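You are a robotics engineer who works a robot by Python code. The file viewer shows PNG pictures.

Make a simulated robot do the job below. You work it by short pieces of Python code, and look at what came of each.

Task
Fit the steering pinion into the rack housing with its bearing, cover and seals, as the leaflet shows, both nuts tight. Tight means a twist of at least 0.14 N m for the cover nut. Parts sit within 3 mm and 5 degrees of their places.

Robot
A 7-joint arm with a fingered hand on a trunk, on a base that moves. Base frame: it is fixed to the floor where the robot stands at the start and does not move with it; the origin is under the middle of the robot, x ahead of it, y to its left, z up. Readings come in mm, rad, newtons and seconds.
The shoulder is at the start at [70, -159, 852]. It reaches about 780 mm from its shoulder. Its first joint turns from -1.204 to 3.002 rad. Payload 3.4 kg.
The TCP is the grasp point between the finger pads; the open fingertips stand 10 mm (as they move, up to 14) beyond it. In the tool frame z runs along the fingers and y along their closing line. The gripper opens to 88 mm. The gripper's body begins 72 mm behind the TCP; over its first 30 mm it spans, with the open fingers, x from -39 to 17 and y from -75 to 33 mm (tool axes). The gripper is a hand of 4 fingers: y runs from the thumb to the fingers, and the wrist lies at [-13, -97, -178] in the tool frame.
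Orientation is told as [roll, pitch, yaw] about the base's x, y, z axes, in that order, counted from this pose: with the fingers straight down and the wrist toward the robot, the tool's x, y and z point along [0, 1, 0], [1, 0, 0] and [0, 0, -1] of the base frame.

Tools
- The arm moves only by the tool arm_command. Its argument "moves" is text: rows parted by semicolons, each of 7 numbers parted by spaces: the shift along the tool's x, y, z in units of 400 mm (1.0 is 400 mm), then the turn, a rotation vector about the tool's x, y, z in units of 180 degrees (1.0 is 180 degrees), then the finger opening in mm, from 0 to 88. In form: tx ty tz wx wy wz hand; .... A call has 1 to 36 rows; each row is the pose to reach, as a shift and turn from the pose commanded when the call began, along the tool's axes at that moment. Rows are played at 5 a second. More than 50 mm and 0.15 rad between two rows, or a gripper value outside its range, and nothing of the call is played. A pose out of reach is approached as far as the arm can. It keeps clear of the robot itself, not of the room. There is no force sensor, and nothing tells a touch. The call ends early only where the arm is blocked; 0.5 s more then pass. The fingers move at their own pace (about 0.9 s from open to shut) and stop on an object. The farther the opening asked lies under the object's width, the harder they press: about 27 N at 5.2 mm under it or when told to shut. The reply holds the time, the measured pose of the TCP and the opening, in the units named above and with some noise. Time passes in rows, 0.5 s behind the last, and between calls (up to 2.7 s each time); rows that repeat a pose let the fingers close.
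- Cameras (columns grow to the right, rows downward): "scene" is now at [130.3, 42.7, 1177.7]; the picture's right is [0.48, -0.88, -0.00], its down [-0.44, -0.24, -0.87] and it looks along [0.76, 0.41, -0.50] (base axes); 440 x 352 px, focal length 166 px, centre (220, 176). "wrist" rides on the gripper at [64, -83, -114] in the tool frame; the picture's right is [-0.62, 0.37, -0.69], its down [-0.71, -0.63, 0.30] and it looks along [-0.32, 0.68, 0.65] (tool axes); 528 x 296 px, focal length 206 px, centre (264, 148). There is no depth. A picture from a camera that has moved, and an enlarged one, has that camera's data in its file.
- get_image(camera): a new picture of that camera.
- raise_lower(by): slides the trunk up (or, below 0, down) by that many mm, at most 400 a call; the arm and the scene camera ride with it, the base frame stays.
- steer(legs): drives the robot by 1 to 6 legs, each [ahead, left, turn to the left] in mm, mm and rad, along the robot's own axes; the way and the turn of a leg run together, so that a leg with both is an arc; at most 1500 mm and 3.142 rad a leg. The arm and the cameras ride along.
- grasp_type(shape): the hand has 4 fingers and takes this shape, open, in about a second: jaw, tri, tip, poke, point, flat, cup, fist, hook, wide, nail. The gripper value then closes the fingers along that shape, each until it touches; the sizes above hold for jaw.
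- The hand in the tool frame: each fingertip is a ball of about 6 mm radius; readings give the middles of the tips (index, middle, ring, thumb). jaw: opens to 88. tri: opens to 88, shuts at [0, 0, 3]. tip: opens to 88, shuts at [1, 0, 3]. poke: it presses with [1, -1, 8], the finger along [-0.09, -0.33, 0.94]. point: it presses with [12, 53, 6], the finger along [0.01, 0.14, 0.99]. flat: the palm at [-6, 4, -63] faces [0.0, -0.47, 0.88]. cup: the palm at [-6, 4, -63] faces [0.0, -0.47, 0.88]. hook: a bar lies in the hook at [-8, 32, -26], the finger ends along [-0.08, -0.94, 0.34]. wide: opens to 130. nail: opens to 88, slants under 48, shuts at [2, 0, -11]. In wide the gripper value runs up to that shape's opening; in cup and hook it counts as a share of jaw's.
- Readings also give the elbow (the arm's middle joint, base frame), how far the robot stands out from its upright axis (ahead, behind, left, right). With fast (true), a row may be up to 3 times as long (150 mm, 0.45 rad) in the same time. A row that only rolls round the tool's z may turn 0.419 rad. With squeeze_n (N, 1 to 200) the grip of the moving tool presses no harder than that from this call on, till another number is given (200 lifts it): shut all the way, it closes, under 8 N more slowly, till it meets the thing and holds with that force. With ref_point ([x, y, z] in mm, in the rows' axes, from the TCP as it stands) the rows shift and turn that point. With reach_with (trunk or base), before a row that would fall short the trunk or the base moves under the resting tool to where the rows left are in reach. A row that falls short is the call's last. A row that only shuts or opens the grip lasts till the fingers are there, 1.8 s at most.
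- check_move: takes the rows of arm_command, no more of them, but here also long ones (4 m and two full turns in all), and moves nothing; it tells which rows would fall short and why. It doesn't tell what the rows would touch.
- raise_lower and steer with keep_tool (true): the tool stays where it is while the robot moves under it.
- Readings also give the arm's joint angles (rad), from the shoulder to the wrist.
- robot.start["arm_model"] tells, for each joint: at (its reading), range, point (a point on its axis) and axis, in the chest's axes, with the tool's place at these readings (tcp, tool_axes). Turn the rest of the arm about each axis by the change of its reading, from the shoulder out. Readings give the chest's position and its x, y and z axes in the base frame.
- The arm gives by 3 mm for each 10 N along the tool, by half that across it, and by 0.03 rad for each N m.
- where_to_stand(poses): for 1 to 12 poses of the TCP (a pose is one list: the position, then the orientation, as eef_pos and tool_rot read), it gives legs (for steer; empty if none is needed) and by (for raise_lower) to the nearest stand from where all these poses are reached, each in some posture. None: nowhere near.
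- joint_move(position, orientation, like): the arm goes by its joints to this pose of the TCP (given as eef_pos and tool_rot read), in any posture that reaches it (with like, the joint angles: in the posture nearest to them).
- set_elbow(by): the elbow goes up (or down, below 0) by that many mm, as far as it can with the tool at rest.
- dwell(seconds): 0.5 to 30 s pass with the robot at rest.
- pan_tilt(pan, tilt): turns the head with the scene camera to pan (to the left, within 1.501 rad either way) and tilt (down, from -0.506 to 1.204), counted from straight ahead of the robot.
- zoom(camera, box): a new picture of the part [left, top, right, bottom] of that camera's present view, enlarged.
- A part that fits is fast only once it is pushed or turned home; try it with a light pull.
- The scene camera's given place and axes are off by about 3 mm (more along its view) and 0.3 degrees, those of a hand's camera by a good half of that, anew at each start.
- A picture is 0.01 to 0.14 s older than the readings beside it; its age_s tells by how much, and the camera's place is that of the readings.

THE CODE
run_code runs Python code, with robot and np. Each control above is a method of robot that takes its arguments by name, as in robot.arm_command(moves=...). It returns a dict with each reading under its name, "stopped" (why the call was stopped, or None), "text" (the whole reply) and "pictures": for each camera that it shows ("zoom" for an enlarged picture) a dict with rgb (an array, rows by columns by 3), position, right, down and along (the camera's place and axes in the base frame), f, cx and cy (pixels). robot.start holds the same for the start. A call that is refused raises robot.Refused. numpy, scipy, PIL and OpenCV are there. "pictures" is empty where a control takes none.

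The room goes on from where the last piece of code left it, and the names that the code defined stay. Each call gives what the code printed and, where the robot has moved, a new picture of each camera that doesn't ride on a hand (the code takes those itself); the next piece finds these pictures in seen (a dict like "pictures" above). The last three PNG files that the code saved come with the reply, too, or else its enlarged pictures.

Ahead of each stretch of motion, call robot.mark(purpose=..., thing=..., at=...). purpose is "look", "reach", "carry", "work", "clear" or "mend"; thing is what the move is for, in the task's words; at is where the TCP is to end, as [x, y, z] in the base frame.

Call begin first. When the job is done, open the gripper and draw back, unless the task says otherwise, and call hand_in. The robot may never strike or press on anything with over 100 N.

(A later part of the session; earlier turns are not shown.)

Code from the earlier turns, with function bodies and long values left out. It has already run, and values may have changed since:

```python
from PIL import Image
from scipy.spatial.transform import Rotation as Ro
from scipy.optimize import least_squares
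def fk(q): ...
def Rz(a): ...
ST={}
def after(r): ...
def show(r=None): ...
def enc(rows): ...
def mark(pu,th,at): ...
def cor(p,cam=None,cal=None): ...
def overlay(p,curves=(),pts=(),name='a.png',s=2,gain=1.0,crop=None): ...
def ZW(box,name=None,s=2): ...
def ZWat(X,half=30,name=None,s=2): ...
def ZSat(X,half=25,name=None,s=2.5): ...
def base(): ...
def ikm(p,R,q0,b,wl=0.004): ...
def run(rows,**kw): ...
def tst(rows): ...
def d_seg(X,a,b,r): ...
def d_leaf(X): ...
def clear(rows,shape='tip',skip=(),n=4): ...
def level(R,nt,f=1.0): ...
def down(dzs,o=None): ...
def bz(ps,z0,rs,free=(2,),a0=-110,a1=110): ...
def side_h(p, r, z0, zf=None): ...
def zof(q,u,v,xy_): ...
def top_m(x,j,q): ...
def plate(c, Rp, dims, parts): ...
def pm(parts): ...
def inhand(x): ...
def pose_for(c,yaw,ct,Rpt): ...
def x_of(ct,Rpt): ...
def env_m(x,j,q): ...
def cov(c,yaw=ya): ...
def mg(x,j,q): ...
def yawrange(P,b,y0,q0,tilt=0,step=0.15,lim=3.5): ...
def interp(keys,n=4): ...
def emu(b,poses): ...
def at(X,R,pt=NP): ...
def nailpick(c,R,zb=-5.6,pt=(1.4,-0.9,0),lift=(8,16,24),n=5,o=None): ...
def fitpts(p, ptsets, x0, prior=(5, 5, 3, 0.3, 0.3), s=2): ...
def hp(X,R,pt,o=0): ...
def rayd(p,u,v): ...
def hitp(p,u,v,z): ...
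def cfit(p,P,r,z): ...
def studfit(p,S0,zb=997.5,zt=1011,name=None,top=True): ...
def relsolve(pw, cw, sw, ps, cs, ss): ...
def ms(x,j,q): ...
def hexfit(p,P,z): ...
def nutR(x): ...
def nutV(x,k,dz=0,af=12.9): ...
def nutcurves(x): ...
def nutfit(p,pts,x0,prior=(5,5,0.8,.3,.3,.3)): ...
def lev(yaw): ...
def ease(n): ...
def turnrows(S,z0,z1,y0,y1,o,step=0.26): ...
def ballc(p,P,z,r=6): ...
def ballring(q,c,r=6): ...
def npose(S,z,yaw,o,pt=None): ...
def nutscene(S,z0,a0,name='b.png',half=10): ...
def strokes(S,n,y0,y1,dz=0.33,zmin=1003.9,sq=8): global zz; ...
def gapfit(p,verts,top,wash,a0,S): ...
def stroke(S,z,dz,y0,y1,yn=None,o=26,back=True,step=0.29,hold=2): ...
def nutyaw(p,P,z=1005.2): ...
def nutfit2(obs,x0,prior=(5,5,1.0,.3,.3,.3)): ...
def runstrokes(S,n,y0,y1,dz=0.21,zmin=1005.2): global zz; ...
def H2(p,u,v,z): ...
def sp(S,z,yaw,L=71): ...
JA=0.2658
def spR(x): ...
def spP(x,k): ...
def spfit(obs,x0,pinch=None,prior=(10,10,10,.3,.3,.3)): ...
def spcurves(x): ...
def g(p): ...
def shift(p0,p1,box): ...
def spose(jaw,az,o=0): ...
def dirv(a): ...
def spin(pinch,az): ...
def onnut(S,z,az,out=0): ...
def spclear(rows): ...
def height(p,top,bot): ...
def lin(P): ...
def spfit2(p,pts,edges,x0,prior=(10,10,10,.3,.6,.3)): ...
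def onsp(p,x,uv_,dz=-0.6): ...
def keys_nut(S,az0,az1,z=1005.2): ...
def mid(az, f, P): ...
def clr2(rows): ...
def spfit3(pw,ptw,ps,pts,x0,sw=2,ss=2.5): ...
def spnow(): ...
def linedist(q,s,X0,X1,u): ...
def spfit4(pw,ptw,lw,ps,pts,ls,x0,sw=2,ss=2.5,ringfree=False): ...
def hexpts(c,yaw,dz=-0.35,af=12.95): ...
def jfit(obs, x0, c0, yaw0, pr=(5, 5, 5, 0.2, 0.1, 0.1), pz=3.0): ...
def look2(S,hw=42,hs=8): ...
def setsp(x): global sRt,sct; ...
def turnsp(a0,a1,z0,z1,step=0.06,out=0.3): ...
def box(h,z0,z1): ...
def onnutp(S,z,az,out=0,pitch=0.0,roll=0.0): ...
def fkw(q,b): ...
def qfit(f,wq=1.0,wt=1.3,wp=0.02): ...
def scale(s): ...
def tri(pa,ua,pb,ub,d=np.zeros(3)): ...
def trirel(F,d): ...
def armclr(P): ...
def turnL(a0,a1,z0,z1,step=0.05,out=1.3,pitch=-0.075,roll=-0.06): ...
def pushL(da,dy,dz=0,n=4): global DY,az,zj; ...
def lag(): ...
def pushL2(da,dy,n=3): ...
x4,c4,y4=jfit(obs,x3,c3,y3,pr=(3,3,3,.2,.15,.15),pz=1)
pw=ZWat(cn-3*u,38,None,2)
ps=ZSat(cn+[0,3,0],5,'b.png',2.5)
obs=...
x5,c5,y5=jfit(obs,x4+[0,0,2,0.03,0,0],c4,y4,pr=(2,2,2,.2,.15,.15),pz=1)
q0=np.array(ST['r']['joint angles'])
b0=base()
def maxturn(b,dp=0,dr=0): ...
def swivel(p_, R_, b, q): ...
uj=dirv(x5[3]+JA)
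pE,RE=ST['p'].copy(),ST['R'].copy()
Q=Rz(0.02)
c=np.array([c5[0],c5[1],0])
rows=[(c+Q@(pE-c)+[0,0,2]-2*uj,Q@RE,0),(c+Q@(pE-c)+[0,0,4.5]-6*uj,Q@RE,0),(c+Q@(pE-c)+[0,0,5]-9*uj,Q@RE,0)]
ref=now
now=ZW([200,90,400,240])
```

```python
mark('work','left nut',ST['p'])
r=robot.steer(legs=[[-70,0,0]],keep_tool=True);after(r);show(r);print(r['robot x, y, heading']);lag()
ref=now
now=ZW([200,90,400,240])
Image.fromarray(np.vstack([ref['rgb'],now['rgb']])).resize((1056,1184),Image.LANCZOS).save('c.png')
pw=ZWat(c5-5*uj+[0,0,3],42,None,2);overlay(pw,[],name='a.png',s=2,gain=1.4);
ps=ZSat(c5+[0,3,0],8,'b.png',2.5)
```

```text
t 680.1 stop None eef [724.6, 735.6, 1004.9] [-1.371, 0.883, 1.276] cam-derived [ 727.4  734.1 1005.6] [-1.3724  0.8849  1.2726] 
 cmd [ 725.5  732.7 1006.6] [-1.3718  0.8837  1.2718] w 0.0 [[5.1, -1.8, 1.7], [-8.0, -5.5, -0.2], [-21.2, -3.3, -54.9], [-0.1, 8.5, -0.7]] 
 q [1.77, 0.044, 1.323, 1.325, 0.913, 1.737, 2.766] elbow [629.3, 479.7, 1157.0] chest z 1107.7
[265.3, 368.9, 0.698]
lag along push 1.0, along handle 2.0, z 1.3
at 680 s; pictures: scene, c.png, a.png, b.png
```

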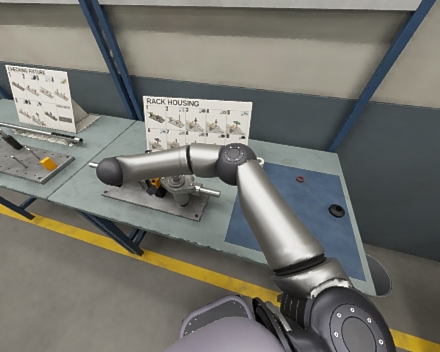

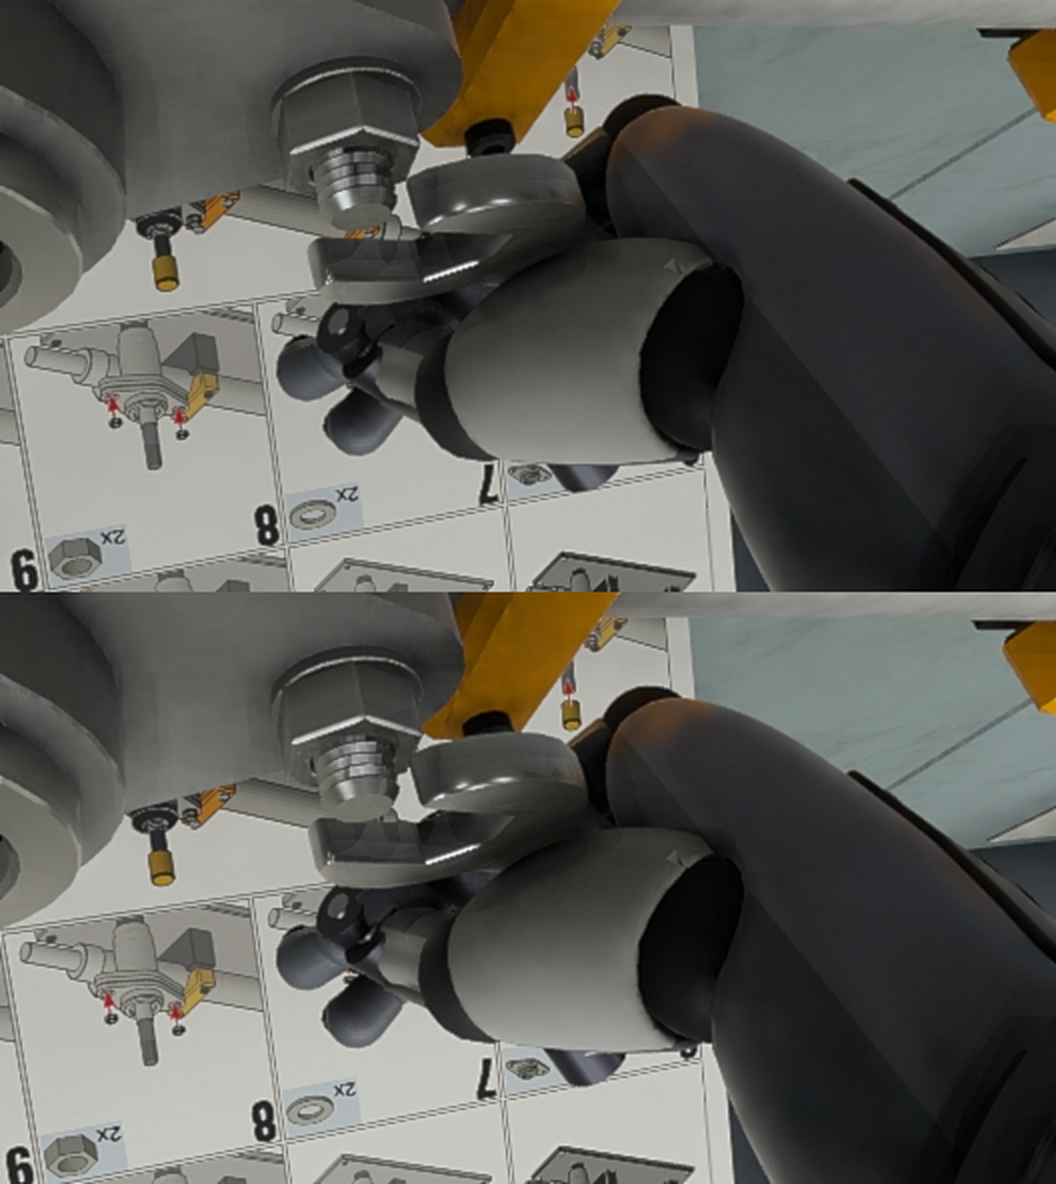

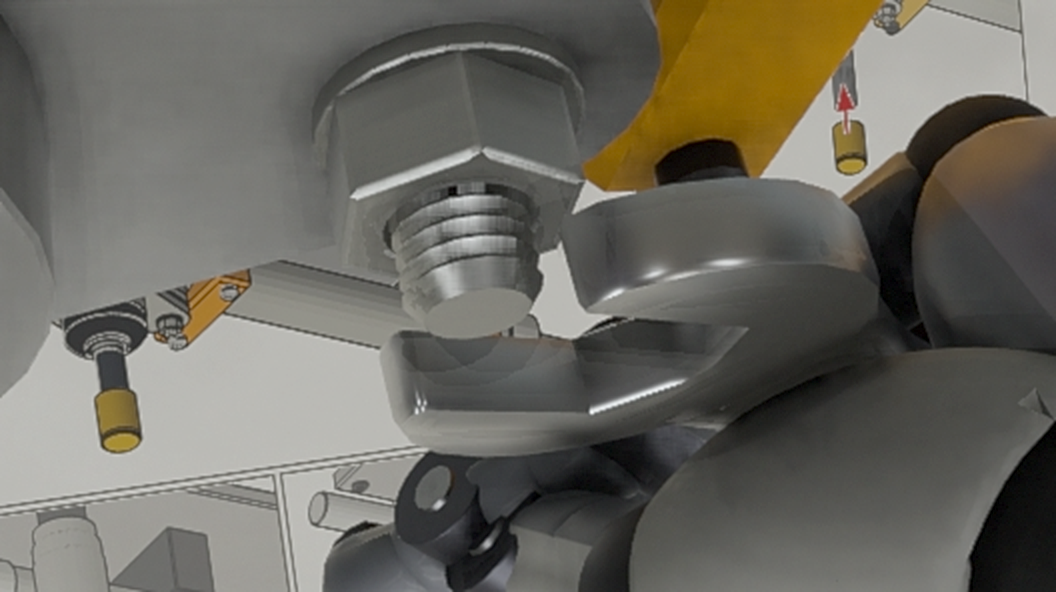

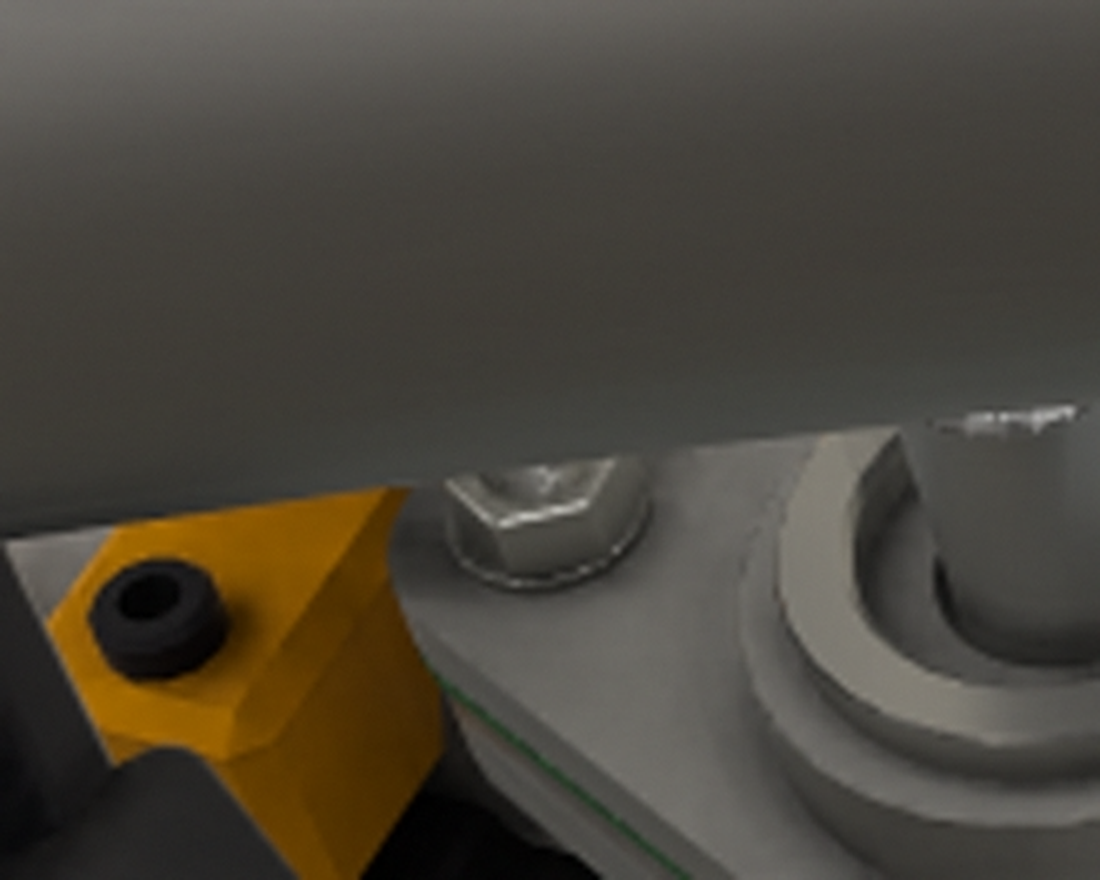

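```python
e=dirv(x5[3]+JA+np.pi/2);pb=c+Q@(pE-c)+0.4*e
rows=[(pb+[0,0,4.5]-6.5*uj,Q@RE,0),(pb+[0,0,3]-4.5*uj,Q@RE,0),(pb+[0,0,1]-3.5*uj,Q@RE,0),(pb+[0,0,-1]-3*uj,Q@RE,0)]
ref=now
mark('reach','left nut with the spanner',rows[-1][0])
r=run(rows);lag()
now=ZW([200,90,400,240])
Image.fromarray(np.vstack([ref['rgb'],now['rgb']])).resize((1056,1184),Image.LANCZOS).save('c.png')
pw=ZWat(c5,38,None,2);overlay(pw,[],name='a.png',s=2,gain=1.4);
ps=ZSat(c5+[0,3,0],8,'b.png',2.5)
```

```text
t 681.3 stop None eef [723.1, 727.8, 999.7] [-1.367, 0.884, 1.278] cam-derived [724.3 727.2 999.9] [-1.3653  0.8845  1.2782] 
 cmd [ 723.6  727.  1000.6] [-1.3718  0.8837  1.2718] w 0.0 [[5.1, -1.8, 1.7], [-8.0, -5.5, -0.2], [-21.2, -3.3, -54.9], [-0.2, 8.9, -0.8]] 
 q [1.765, 0.066, 1.318, 1.372, 0.911, 1.749, 2.793] elbow [632.1, 475.8, 1155.5] chest z 1107.8
lag along push 0.3, along handle 0.4, z 0.8
at 681 s; pictures: scene, c.png, a.png, b.png
```

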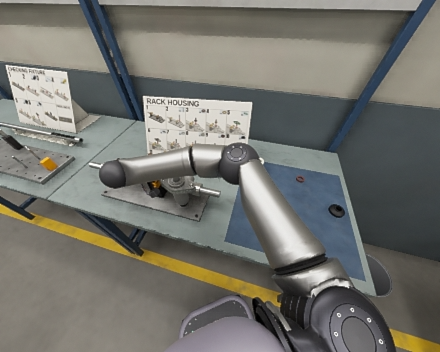

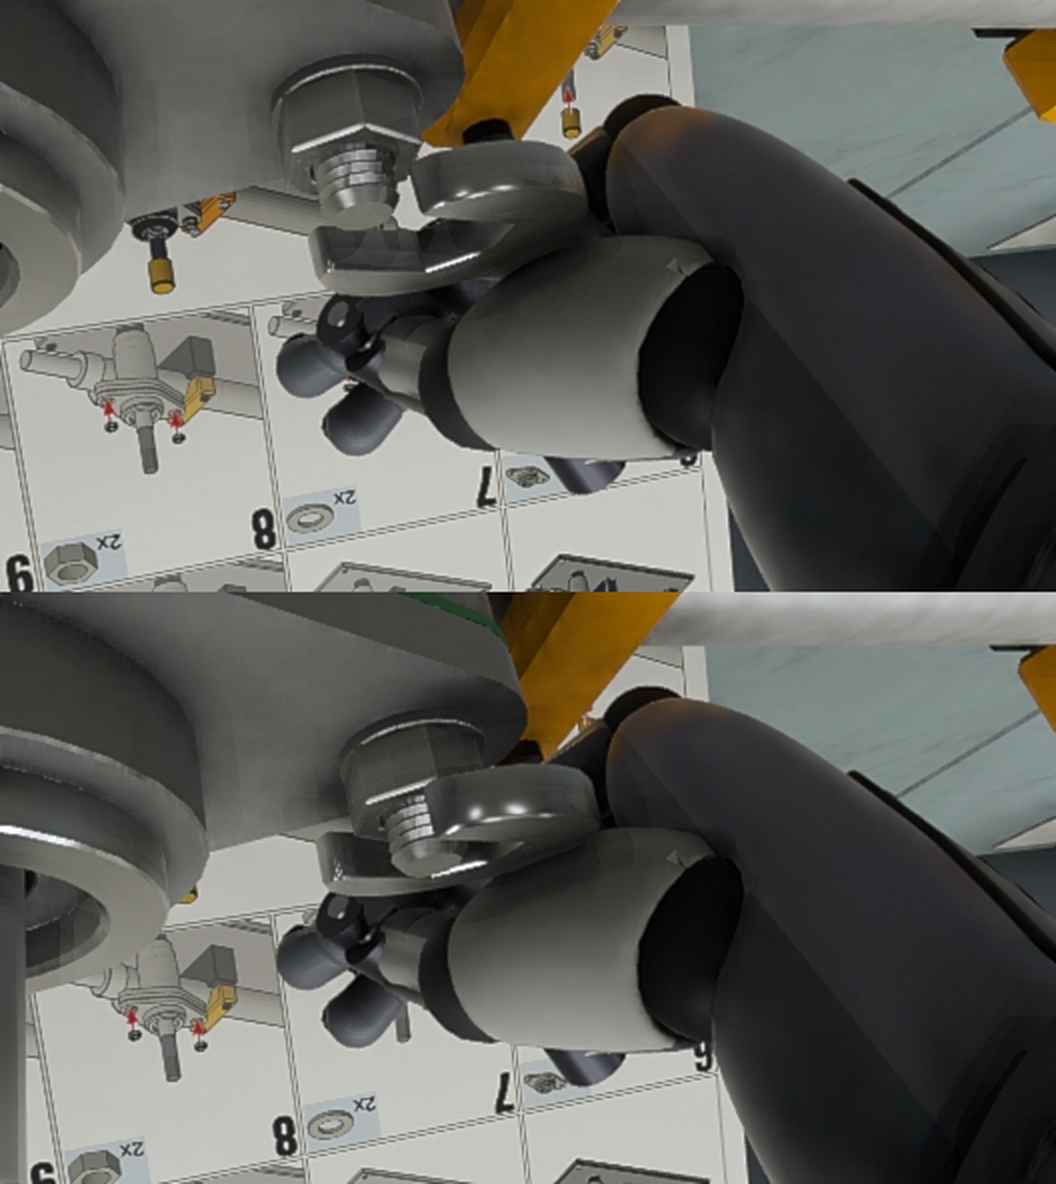

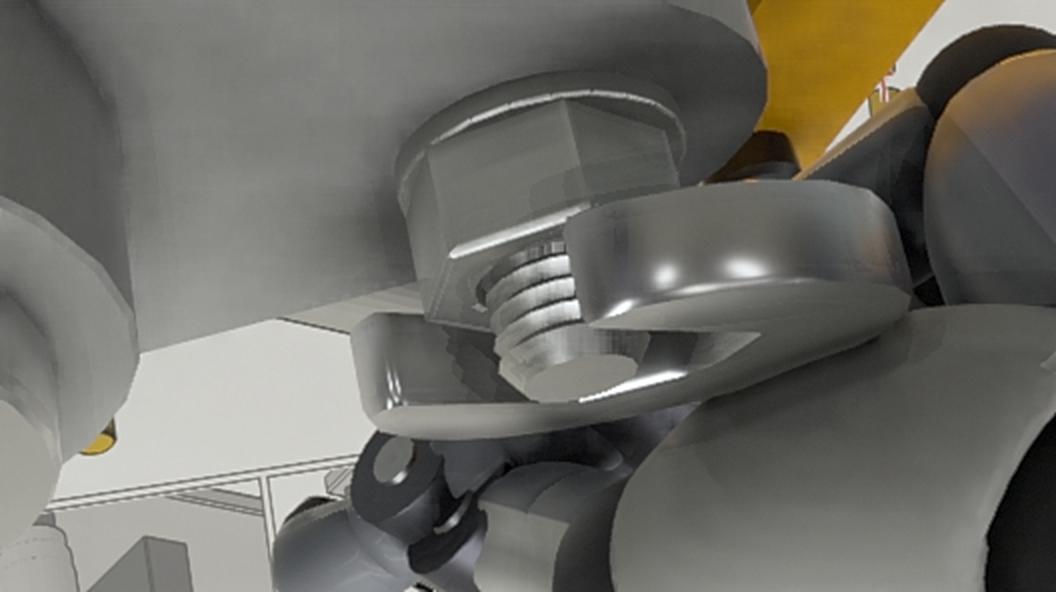

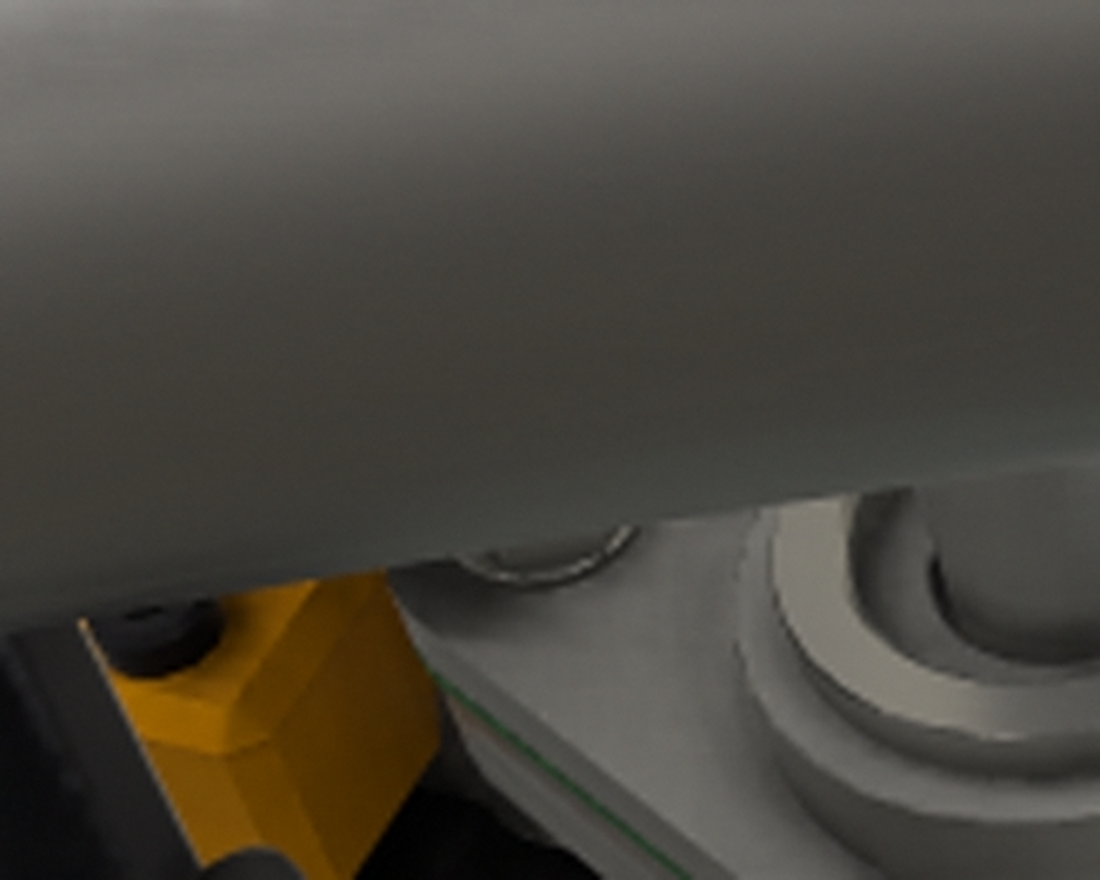

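```python
obs=[(pw,dict(D=(588,323),C=(760,334),A=(383,406),B=(577,403),Db=(564,226),Ab=(368,313)),[(448,256),(424,318)],(580,377),[])]
x6,c6,y6=jfit(obs,spnow()+[0,0,2,0,-0.1,0],c5,-0.38,pr=(3,3,3,.1,.2,.15),pz=1)
cam=cor(pw)['position'];Rj2=Rz(-(y6+np.pi/2-np.pi))
for k in (0.95,0.97,0.99,1.0,1.02):
    print(k,[(nm,(Rj2@(cam+(spP(x6,nm)-cam)*k-c6)).round(1)) for nm in ('Db','Cb','Ab','Bb')])
overlay(pw,spcurves(x6)+[hexpts(c6,y6)],name='a.png',s=2,gain=1.4);
```

```text
spanner [ 652.906  719.493 1008.738   -2.233   -0.107   -0.131] nut [ 648.34  714.95 1005.52] yaw -0.413 d [0. 0. 0.] max res 1.3
  nut from jaw centre: ahead 5.95 left -2.46, jaw top 3.22 above nut top; jaw angle off flats 0.017
0.95 [('Db', array([ 7.5, -8. ,  2.1])), ('Cb', array([-6.2, -7.9,  0.7])), ('Ab', array([7.8, 6.4, 0.2])), ('Bb', array([-6.2,  5.8, -1.1]))]
0.97 [('Db', array([ 6.4, -7.1,  1.5])), ('Cb', array([-7.6, -6.9,  0. ])), ('Ab', array([ 6.7,  7.6, -0.5])), ('Bb', array([-7.6,  7. , -1.9]))]
0.99 [('Db', array([ 5.3, -6.2,  0.8])), ('Cb', array([-9. , -6. , -0.7])), ('Ab', array([ 5.6,  8.9, -1.3])), ('Bb', array([-8.9,  8.2, -2.6]))]
1.0 [('Db', array([ 4.8, -5.7,  0.4])), ('Cb', array([-9.6, -5.6, -1. ])), ('Ab', array([ 5.1,  9.5, -1.6])), ('Bb', array([-9.6,  8.8, -3. ]))]
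1.02 [('Db', array([ 3.7, -4.8, -0.2])), ('Cb', array([-11. ,  -4.6,  -1.7])), ('Ab', array([ 4. , 10.7, -2.3])), ('Bb', array([-11. ,  10. ,  -3.8]))]
at 681 s; pictures: a.png
```

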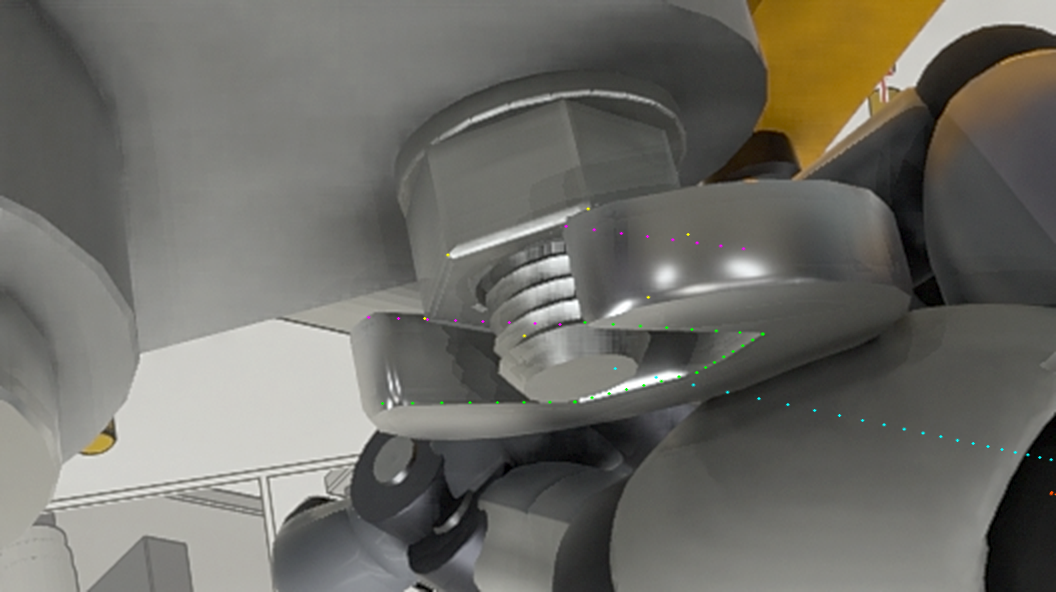

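```python
pc=ST['p'].copy();Rc_=ST['R'].copy()
rows=[(pc-1.0*e+[0,0,0.5],Rc_,0),(pc-1.7*e+[0,0,0.3],Rc_,0),(pc-1.7*e+[0,0,-0.3],Rc_,0)]
ref=now
r=run(rows);lag()
now=ZW([200,90,400,240])
Image.fromarray(np.vstack([ref['rgb'],now['rgb']])).resize((1056,1184),Image.LANCZOS).save('c.png')
pw=ZWat(c5,38,None,2);overlay(pw,[],name='a.png',s=2,gain=1.4);
```

```text
t 682.0 stop None eef [722.8, 729.0, 1000.9] [-1.37, 0.884, 1.276] cam-derived [ 722.5  728.9 1001.3] [-1.3718  0.8833  1.2736] 
 cmd [ 722.1  727.6 1000.3] [-1.3718  0.8837  1.2718] w 0.0 [[5.1, -1.8, 1.7], [-8.0, -5.5, -0.2], [-21.2, -3.3, -54.9], [-0.2, 8.9, -0.8]] 
 q [1.765, 0.059, 1.318, 1.367, 0.911, 1.749, 2.791] elbow [632.3, 479.9, 1154.6] chest z 1107.7
lag along push 0.4, along handle 1.4, z -0.8
at 682 s; pictures: scene, c.png, a.png
```

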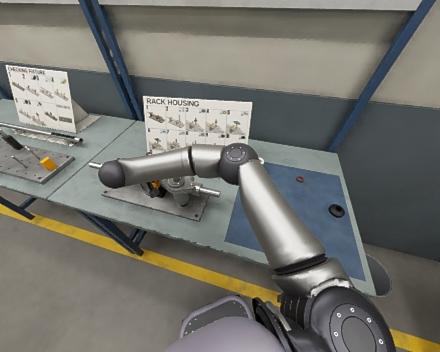

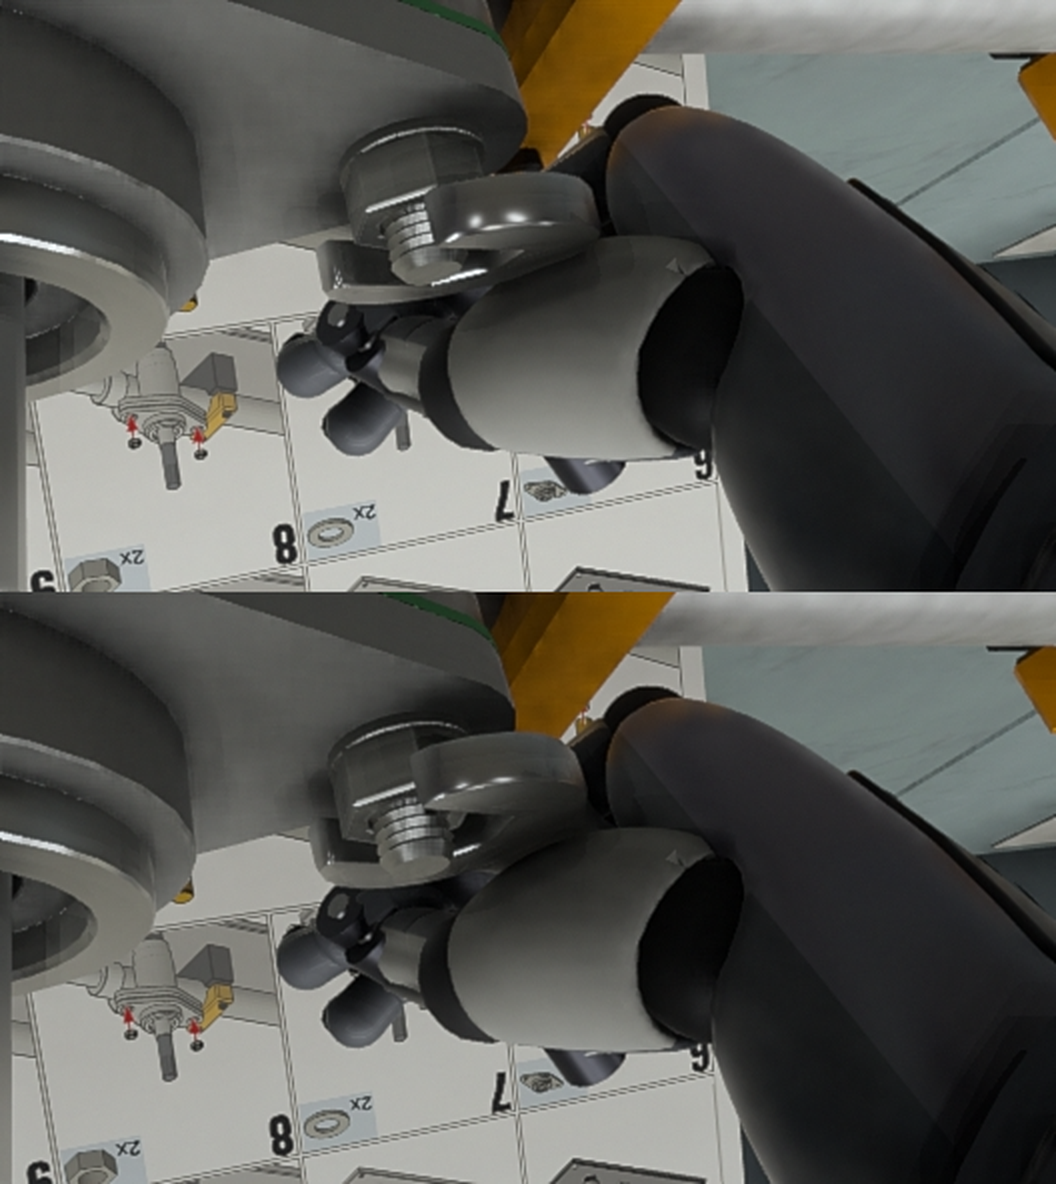

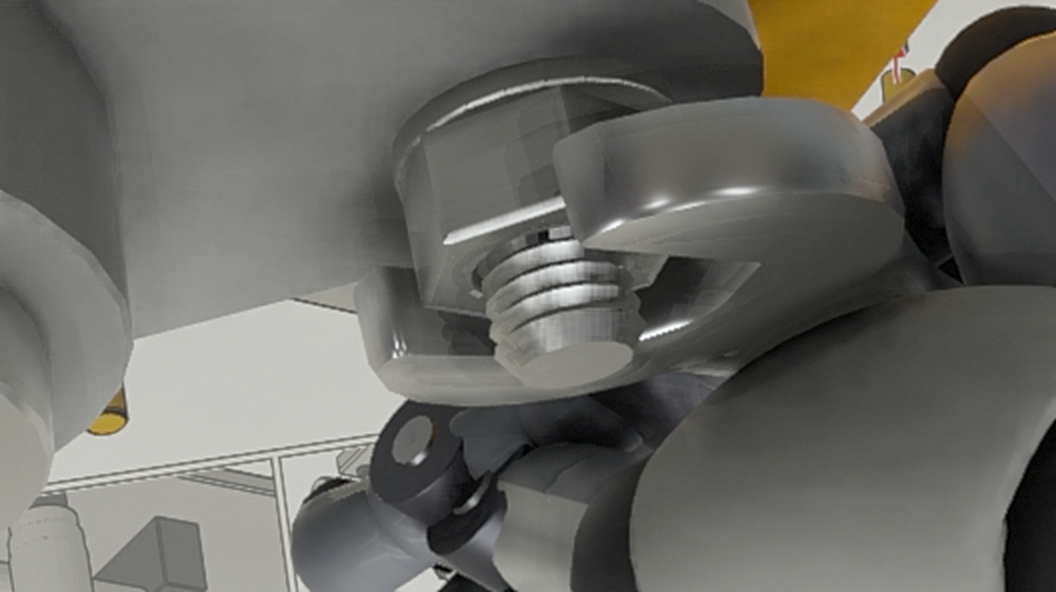

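```python
pc=ST['p'].copy();uj2=dirv(-0.39+np.pi/2-np.pi)
rows=[(pc+k*4.0*uj2+[0,0,-1.5*k],Rc_,0) for k in (0.35,0.7,1.0)]
ref=now
r=run(rows);lag()
now=ZW([200,90,400,240])
Image.fromarray(np.vstack([ref['rgb'],now['rgb']])).resize((1056,1184),Image.LANCZOS).save('c.png')
pw=ZWat(c5,38,None,2);overlay(pw,[],name='a.png',s=2,gain=1.4);
c3=np.array([648.6,714.3,1005.5]);azs=-2.23
tt=pushL2(-0.6,0,12);print(tst(tt),clr2(tt)[0])
q=np.array(ST['r']['joint angles']);b1=base()
for p_,R_,_ in tt[1::2]:
    q,e1,e2,P=ikm(p_,R_,q,b1,wl=0.0005);print(q.round(2),round(e1,1),P[3].round(),armclr(P))
```

```text
t 682.7 stop None eef [721.5, 727.4, 998.5] [-1.37, 0.884, 1.276] cam-derived [719.8 725.7 998.8] [-1.3688  0.8823  1.2766] 
 cmd [720.5 723.9 998.8] [-1.3718  0.8837  1.2718] w 0.0 [[5.1, -1.8, 1.7], [-8.0, -5.5, -0.2], [-21.2, -3.3, -54.9], [-0.2, 8.9, -0.8]] 
 q [1.763, 0.063, 1.316, 1.379, 0.909, 1.752, 2.8] elbow [633.3, 478.5, 1156.6] chest z 1107.7
lag along push 1.6, along handle 2.1, z 0.2
every row is in reach [(5.7, 'clamp', 'iprox', 0), (14.5, 'studs', 'thenar', 0), (16.3, 'rack', 'iprox', 11)]
[1.75 0.04 1.32 1.33 0.93 1.82 2.84] 0.0 [ 630.  482. 1152.] (65.0, 322.0)
[1.74 0.01 1.32 1.26 0.96 1.87 2.88] 0.0 [ 625.  488. 1149.] (62.0, 316.0)
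[ 1.73 -0.01  1.32  1.19  0.98  1.92  2.91] 0.0 [ 620.  494. 1146.] (59.0, 309.0)
[ 1.72 -0.04  1.32  1.12  1.01  1.97  2.94] 0.0 [ 614.  499. 1143.] (57.0, 301.0)
[ 1.72 -0.07  1.31  1.04  1.04  2.01  2.98] 0.0 [ 608.  505. 1141.] (54.0, 294.0)
[ 1.75 -0.13  1.22  0.93  1.18  2.01  3.  ] 1.2 [ 596.  513. 1147.] (55.0, 283.0)
at 683 s; pictures: scene, c.png, a.png
```

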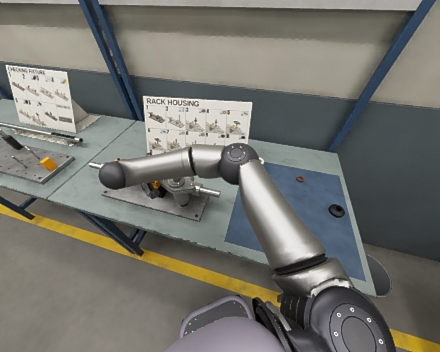

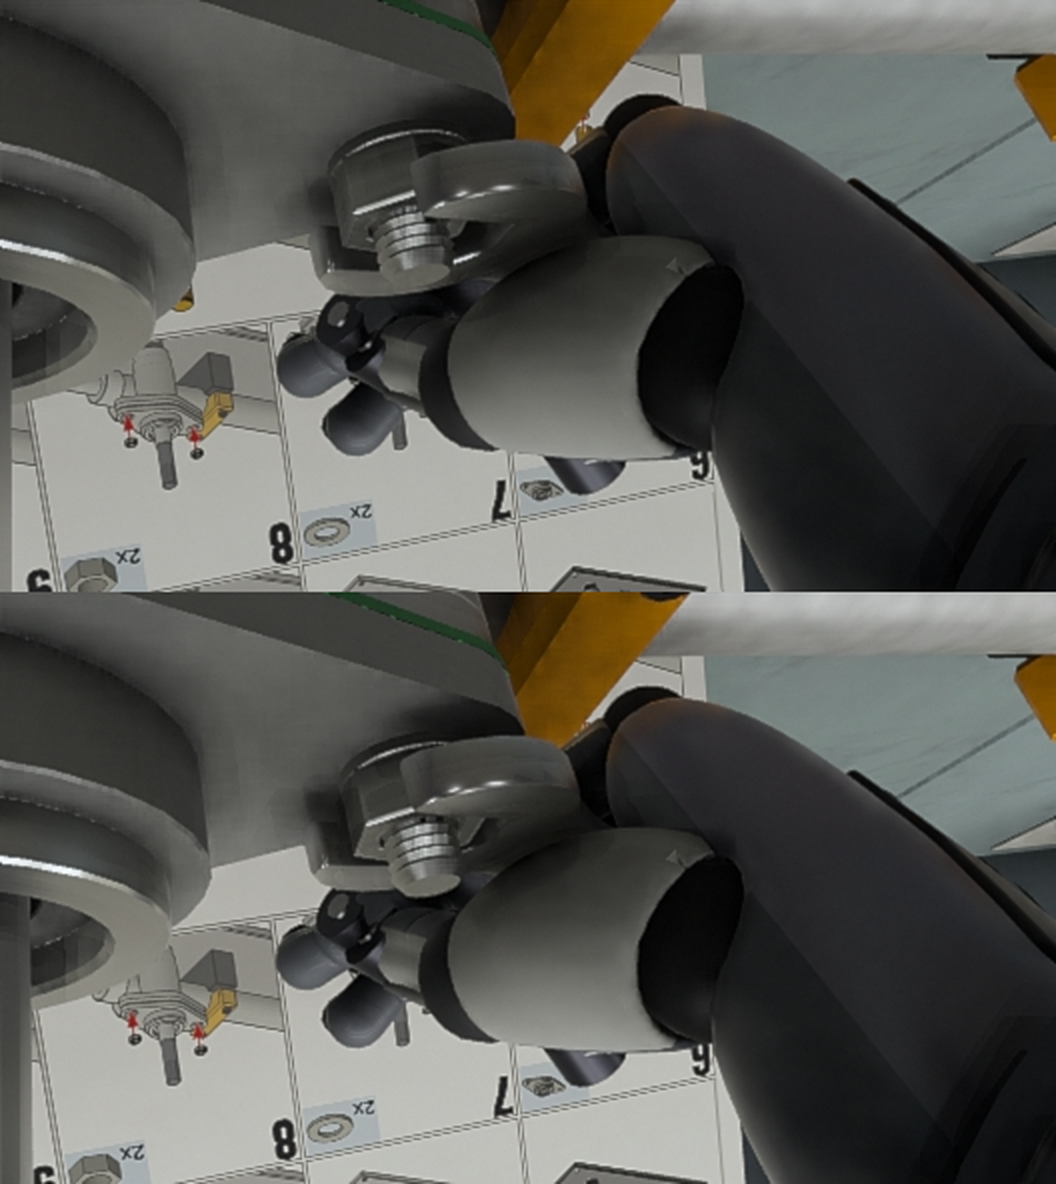

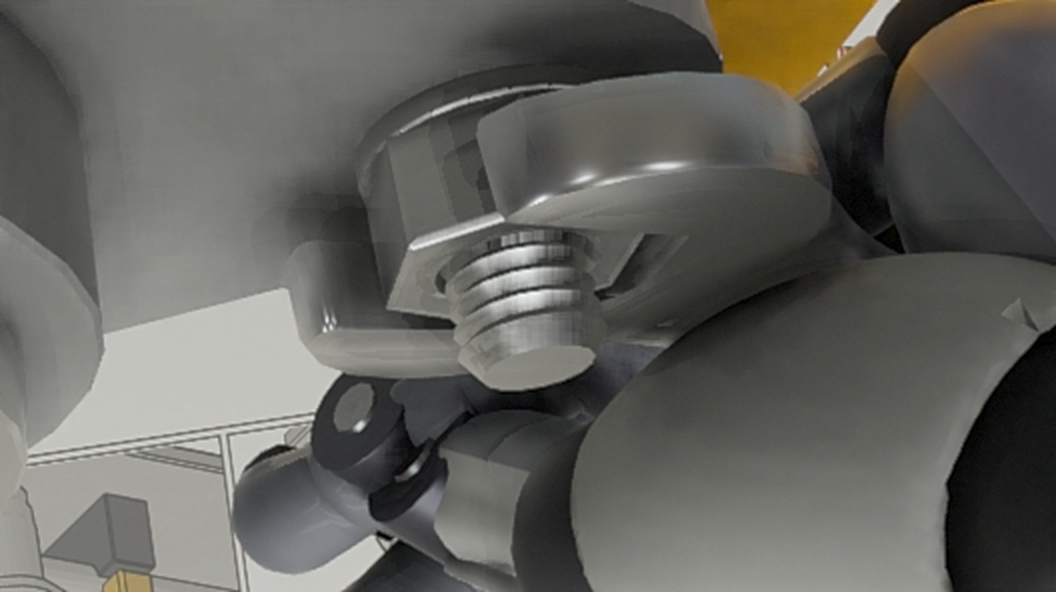

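```python
obs=[(pw,dict(D=(506,219),C=(687,239),A=(322,331),Db=(477,126)),[(407,247),(387,308),(646,233)],(543,368),[])]
x7,c7,y7=jfit(obs,spnow(),c3,-0.39,pr=(2,2,2,.1,.2,.15),pz=0.7)
c3=c7.copy();azs=x7[3]
pw0=ZWat(c3,38)
rows=pushL2(-0.25,0,5)
mark('work','left nut',rows[-1][0])
lag();ref=now
r=run(rows);azs-=0.2;lag()
now=ZW([200,90,400,240])
Image.fromarray(np.vstack([ref['rgb'],now['rgb']])).resize((1056,1184),Image.LANCZOS).save('c.png')
pw=ZWat(c3,38)
Image.fromarray(np.vstack([overlay(pw0,[],name=None,s=2,gain=1.4),overlay(pw,[],name=None,s=2,gain=1.4)])).save('a.png')
ps=ZSat(c5+[0,3,0],6,'b.png',2.5)
```

```text
spanner [ 650.641  715.618 1004.544   -2.213   -0.007   -0.085] nut [ 647.32  712.22 1005.32] yaw -0.428 d [0. 0. 0.] max res 1.8
  nut from jaw centre: ahead 4.38 left -1.84, jaw top -0.78 above nut top; jaw angle off flats 0.051
lag along push 1.5, along handle 2.2, z 0.2
t 684.3 stop None eef [720.3, 709.7, 998.5] [-1.371, 0.888, 1.025] cam-derived [720.3 708.5 997.5] [-1.3719  0.8889  1.0253] 
 cmd [721.2 705.5 998.8] [-1.3718  0.8837  1.0218] w 0.0 [[7.0, -2.5, 2.9], [-8.3, -5.0, -1.3], [-20.8, -4.2, -52.3], [-0.3, 11.6, -2.8]] 
 q [1.733, -0.01, 1.326, 1.208, 0.967, 1.894, 2.882] elbow [618.7, 491.5, 1146.7] chest z 1107.7
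lag along push 3.3, along handle 1.8, z 0.8
at 684 s; pictures: scene, c.png, a.png, b.png
```

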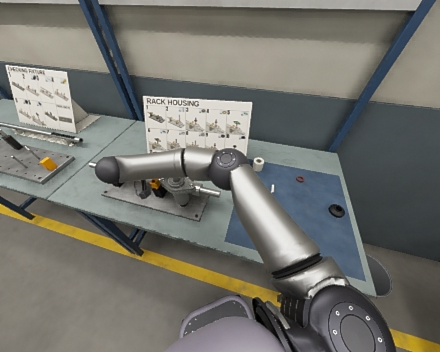

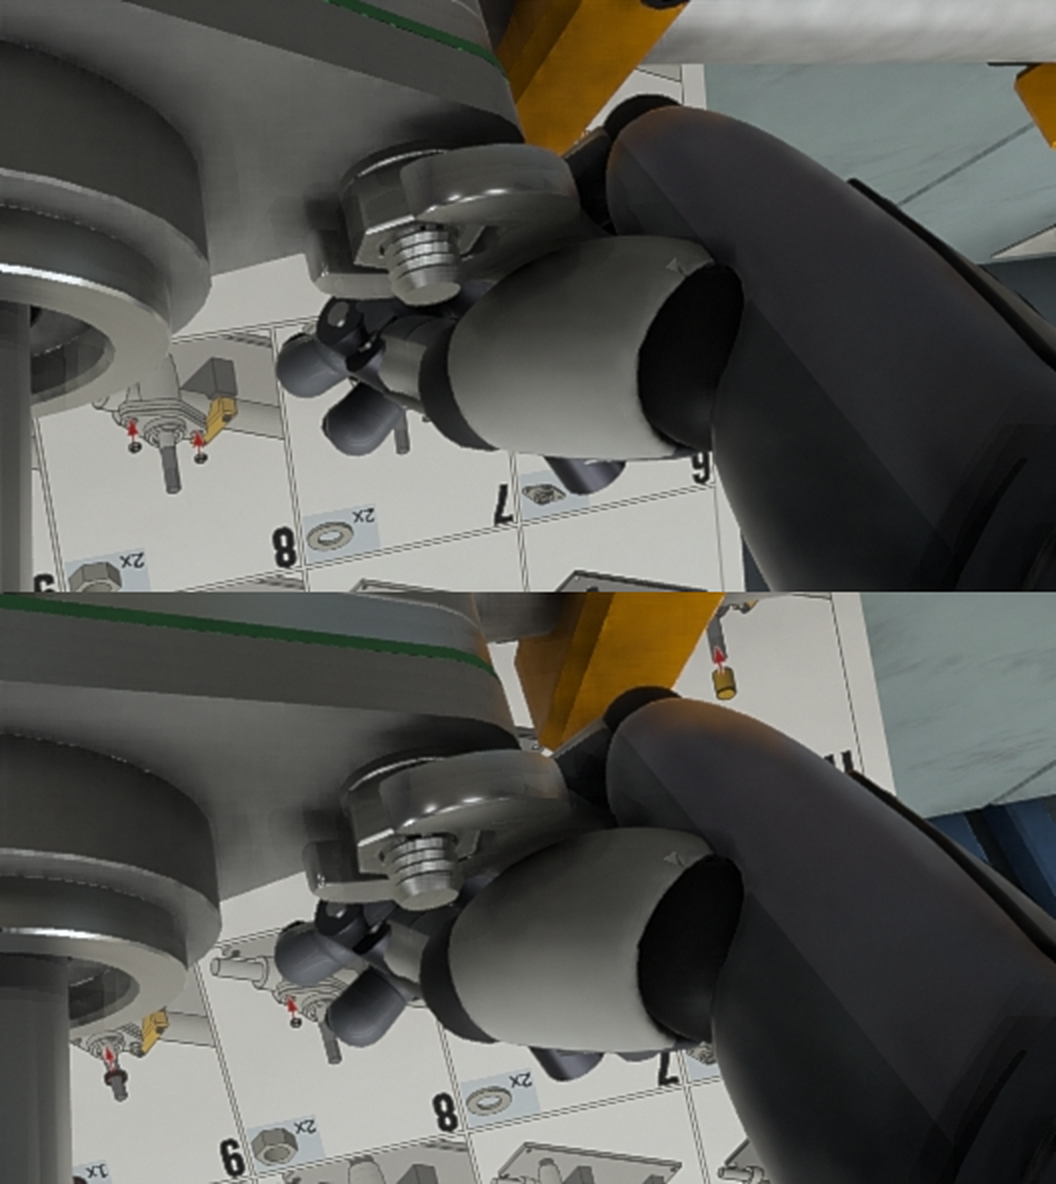

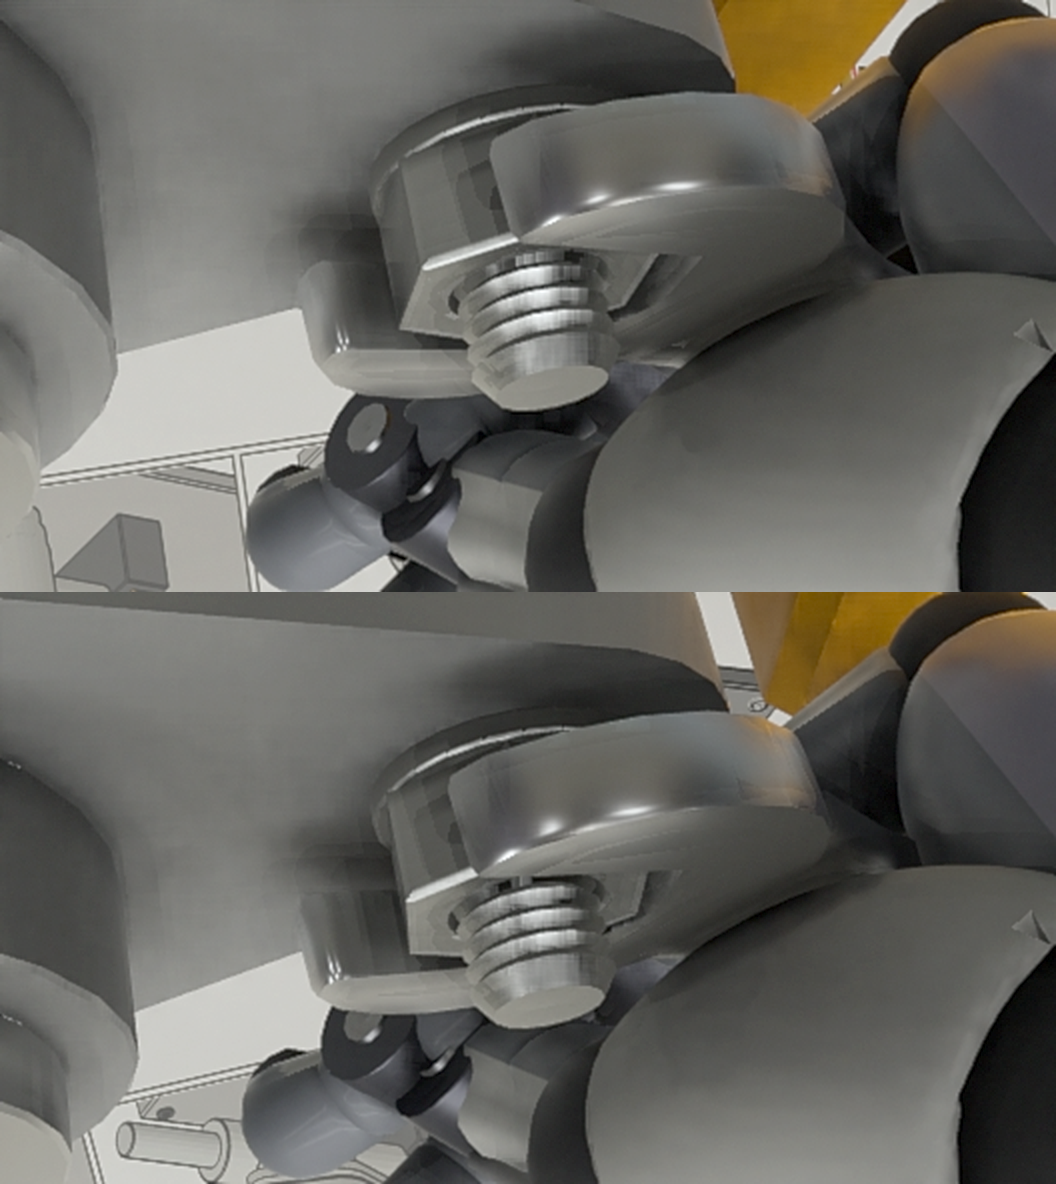

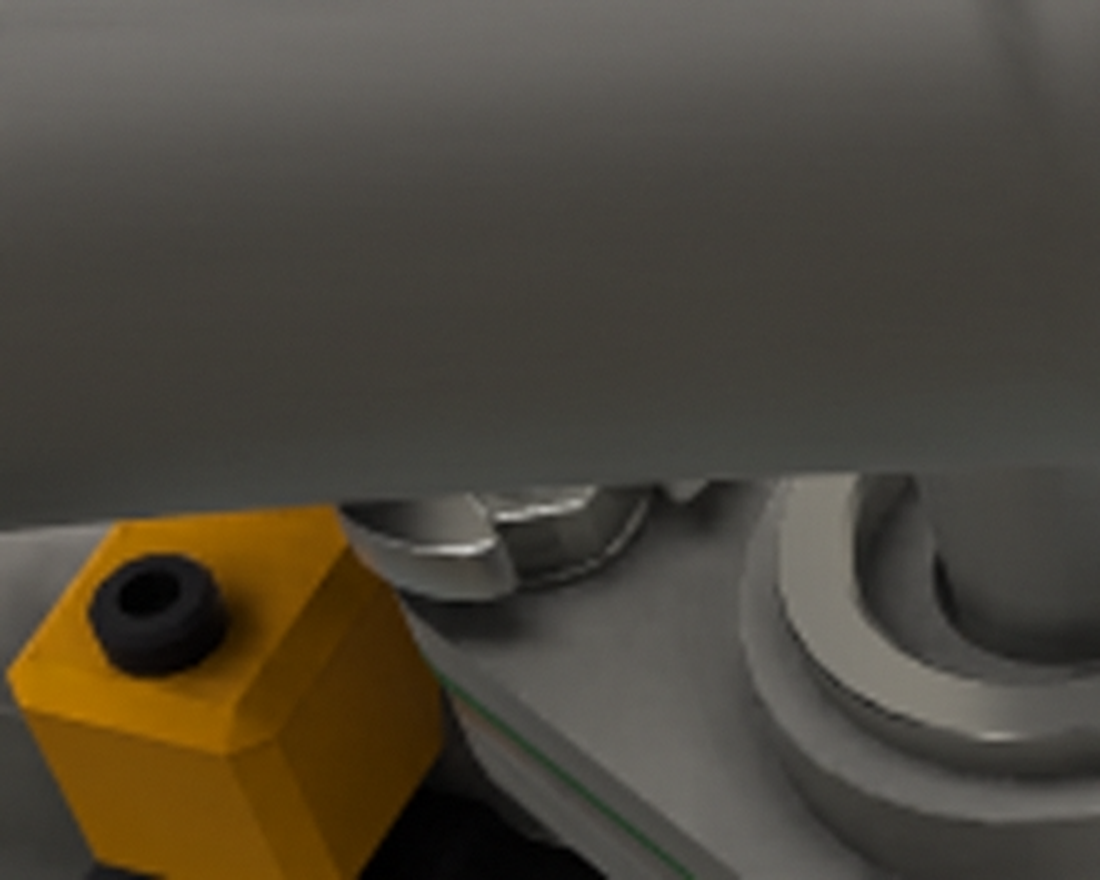

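```python
obs=[(pw,dict(D=(477,284),C=(682,280),A=(324,392),Db=(448,186)),[(408,308),(409,363),(647,281)],(552,415),[])]
x8,c8,y8=jfit(obs,x7+[0,0,0,-0.16,0,0],c7,-0.47,pr=(2,2,2,.1,.2,.15),pz=0.7)
print('nut by scene',nutyaw(ps,[(490,520),(586,504)]))
c3=np.array([648.0,713.5,1005.5]);azs=x8[3]
pw0=ZWat(c3,38)
rows=pushL2(-0.10,0,3)
lag();ref=now
r=run(rows+[rows[-1]]);azs-=0.05;lag()
now=ZW([200,90,400,240])
Image.fromarray(np.vstack([ref['rgb'],now['rgb']])).resize((1056,1184),Image.LANCZOS).save('c.png')
pw=ZWat(c3,38)
Image.fromarray(np.vstack([overlay(pw0,[],name=None,s=2,gain=1.4),overlay(pw,[],name=None,s=2,gain=1.4)])).save('a.png')
ps=ZSat(c5+[0,3,0],6,'b.png',2.5)
```

```text
spanner [ 651.796  713.701 1005.86    -2.35    -0.003   -0.103] nut [ 645.25  711.78 1006.82] yaw -0.333 d [0. 0. 0.] max res 7.9
  nut from jaw centre: ahead 4.89 left -4.75, jaw top -0.96 above nut top; jaw angle off flats -0.180
nut by scene -0.48072970408891474
lag along push 3.2, along handle 2.0, z 0.8
t 685.6 stop None eef [716.7, 702.1, 996.8] [-1.375, 0.885, 0.924] cam-derived [717.6 702.6 998.7] [-1.3784  0.8861  0.9214] 
 cmd [720.  698.2 998.8] [-1.3718  0.8837  0.9218] w 0.0 [[5.9, -3.1, 1.9], [-7.6, -6.4, -0.3], [-21.2, -2.9, -54.5], [-0.5, 11.4, -2.7]] 
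 q [1.721, -0.038, 1.328, 1.14, 0.984, 1.943, 2.915] elbow [615.8, 497.8, 1143.3] chest z 1107.6
lag along push 5.0, along handle 0.7, z 1.0
at 686 s; pictures: scene, c.png, a.png, b.png
```

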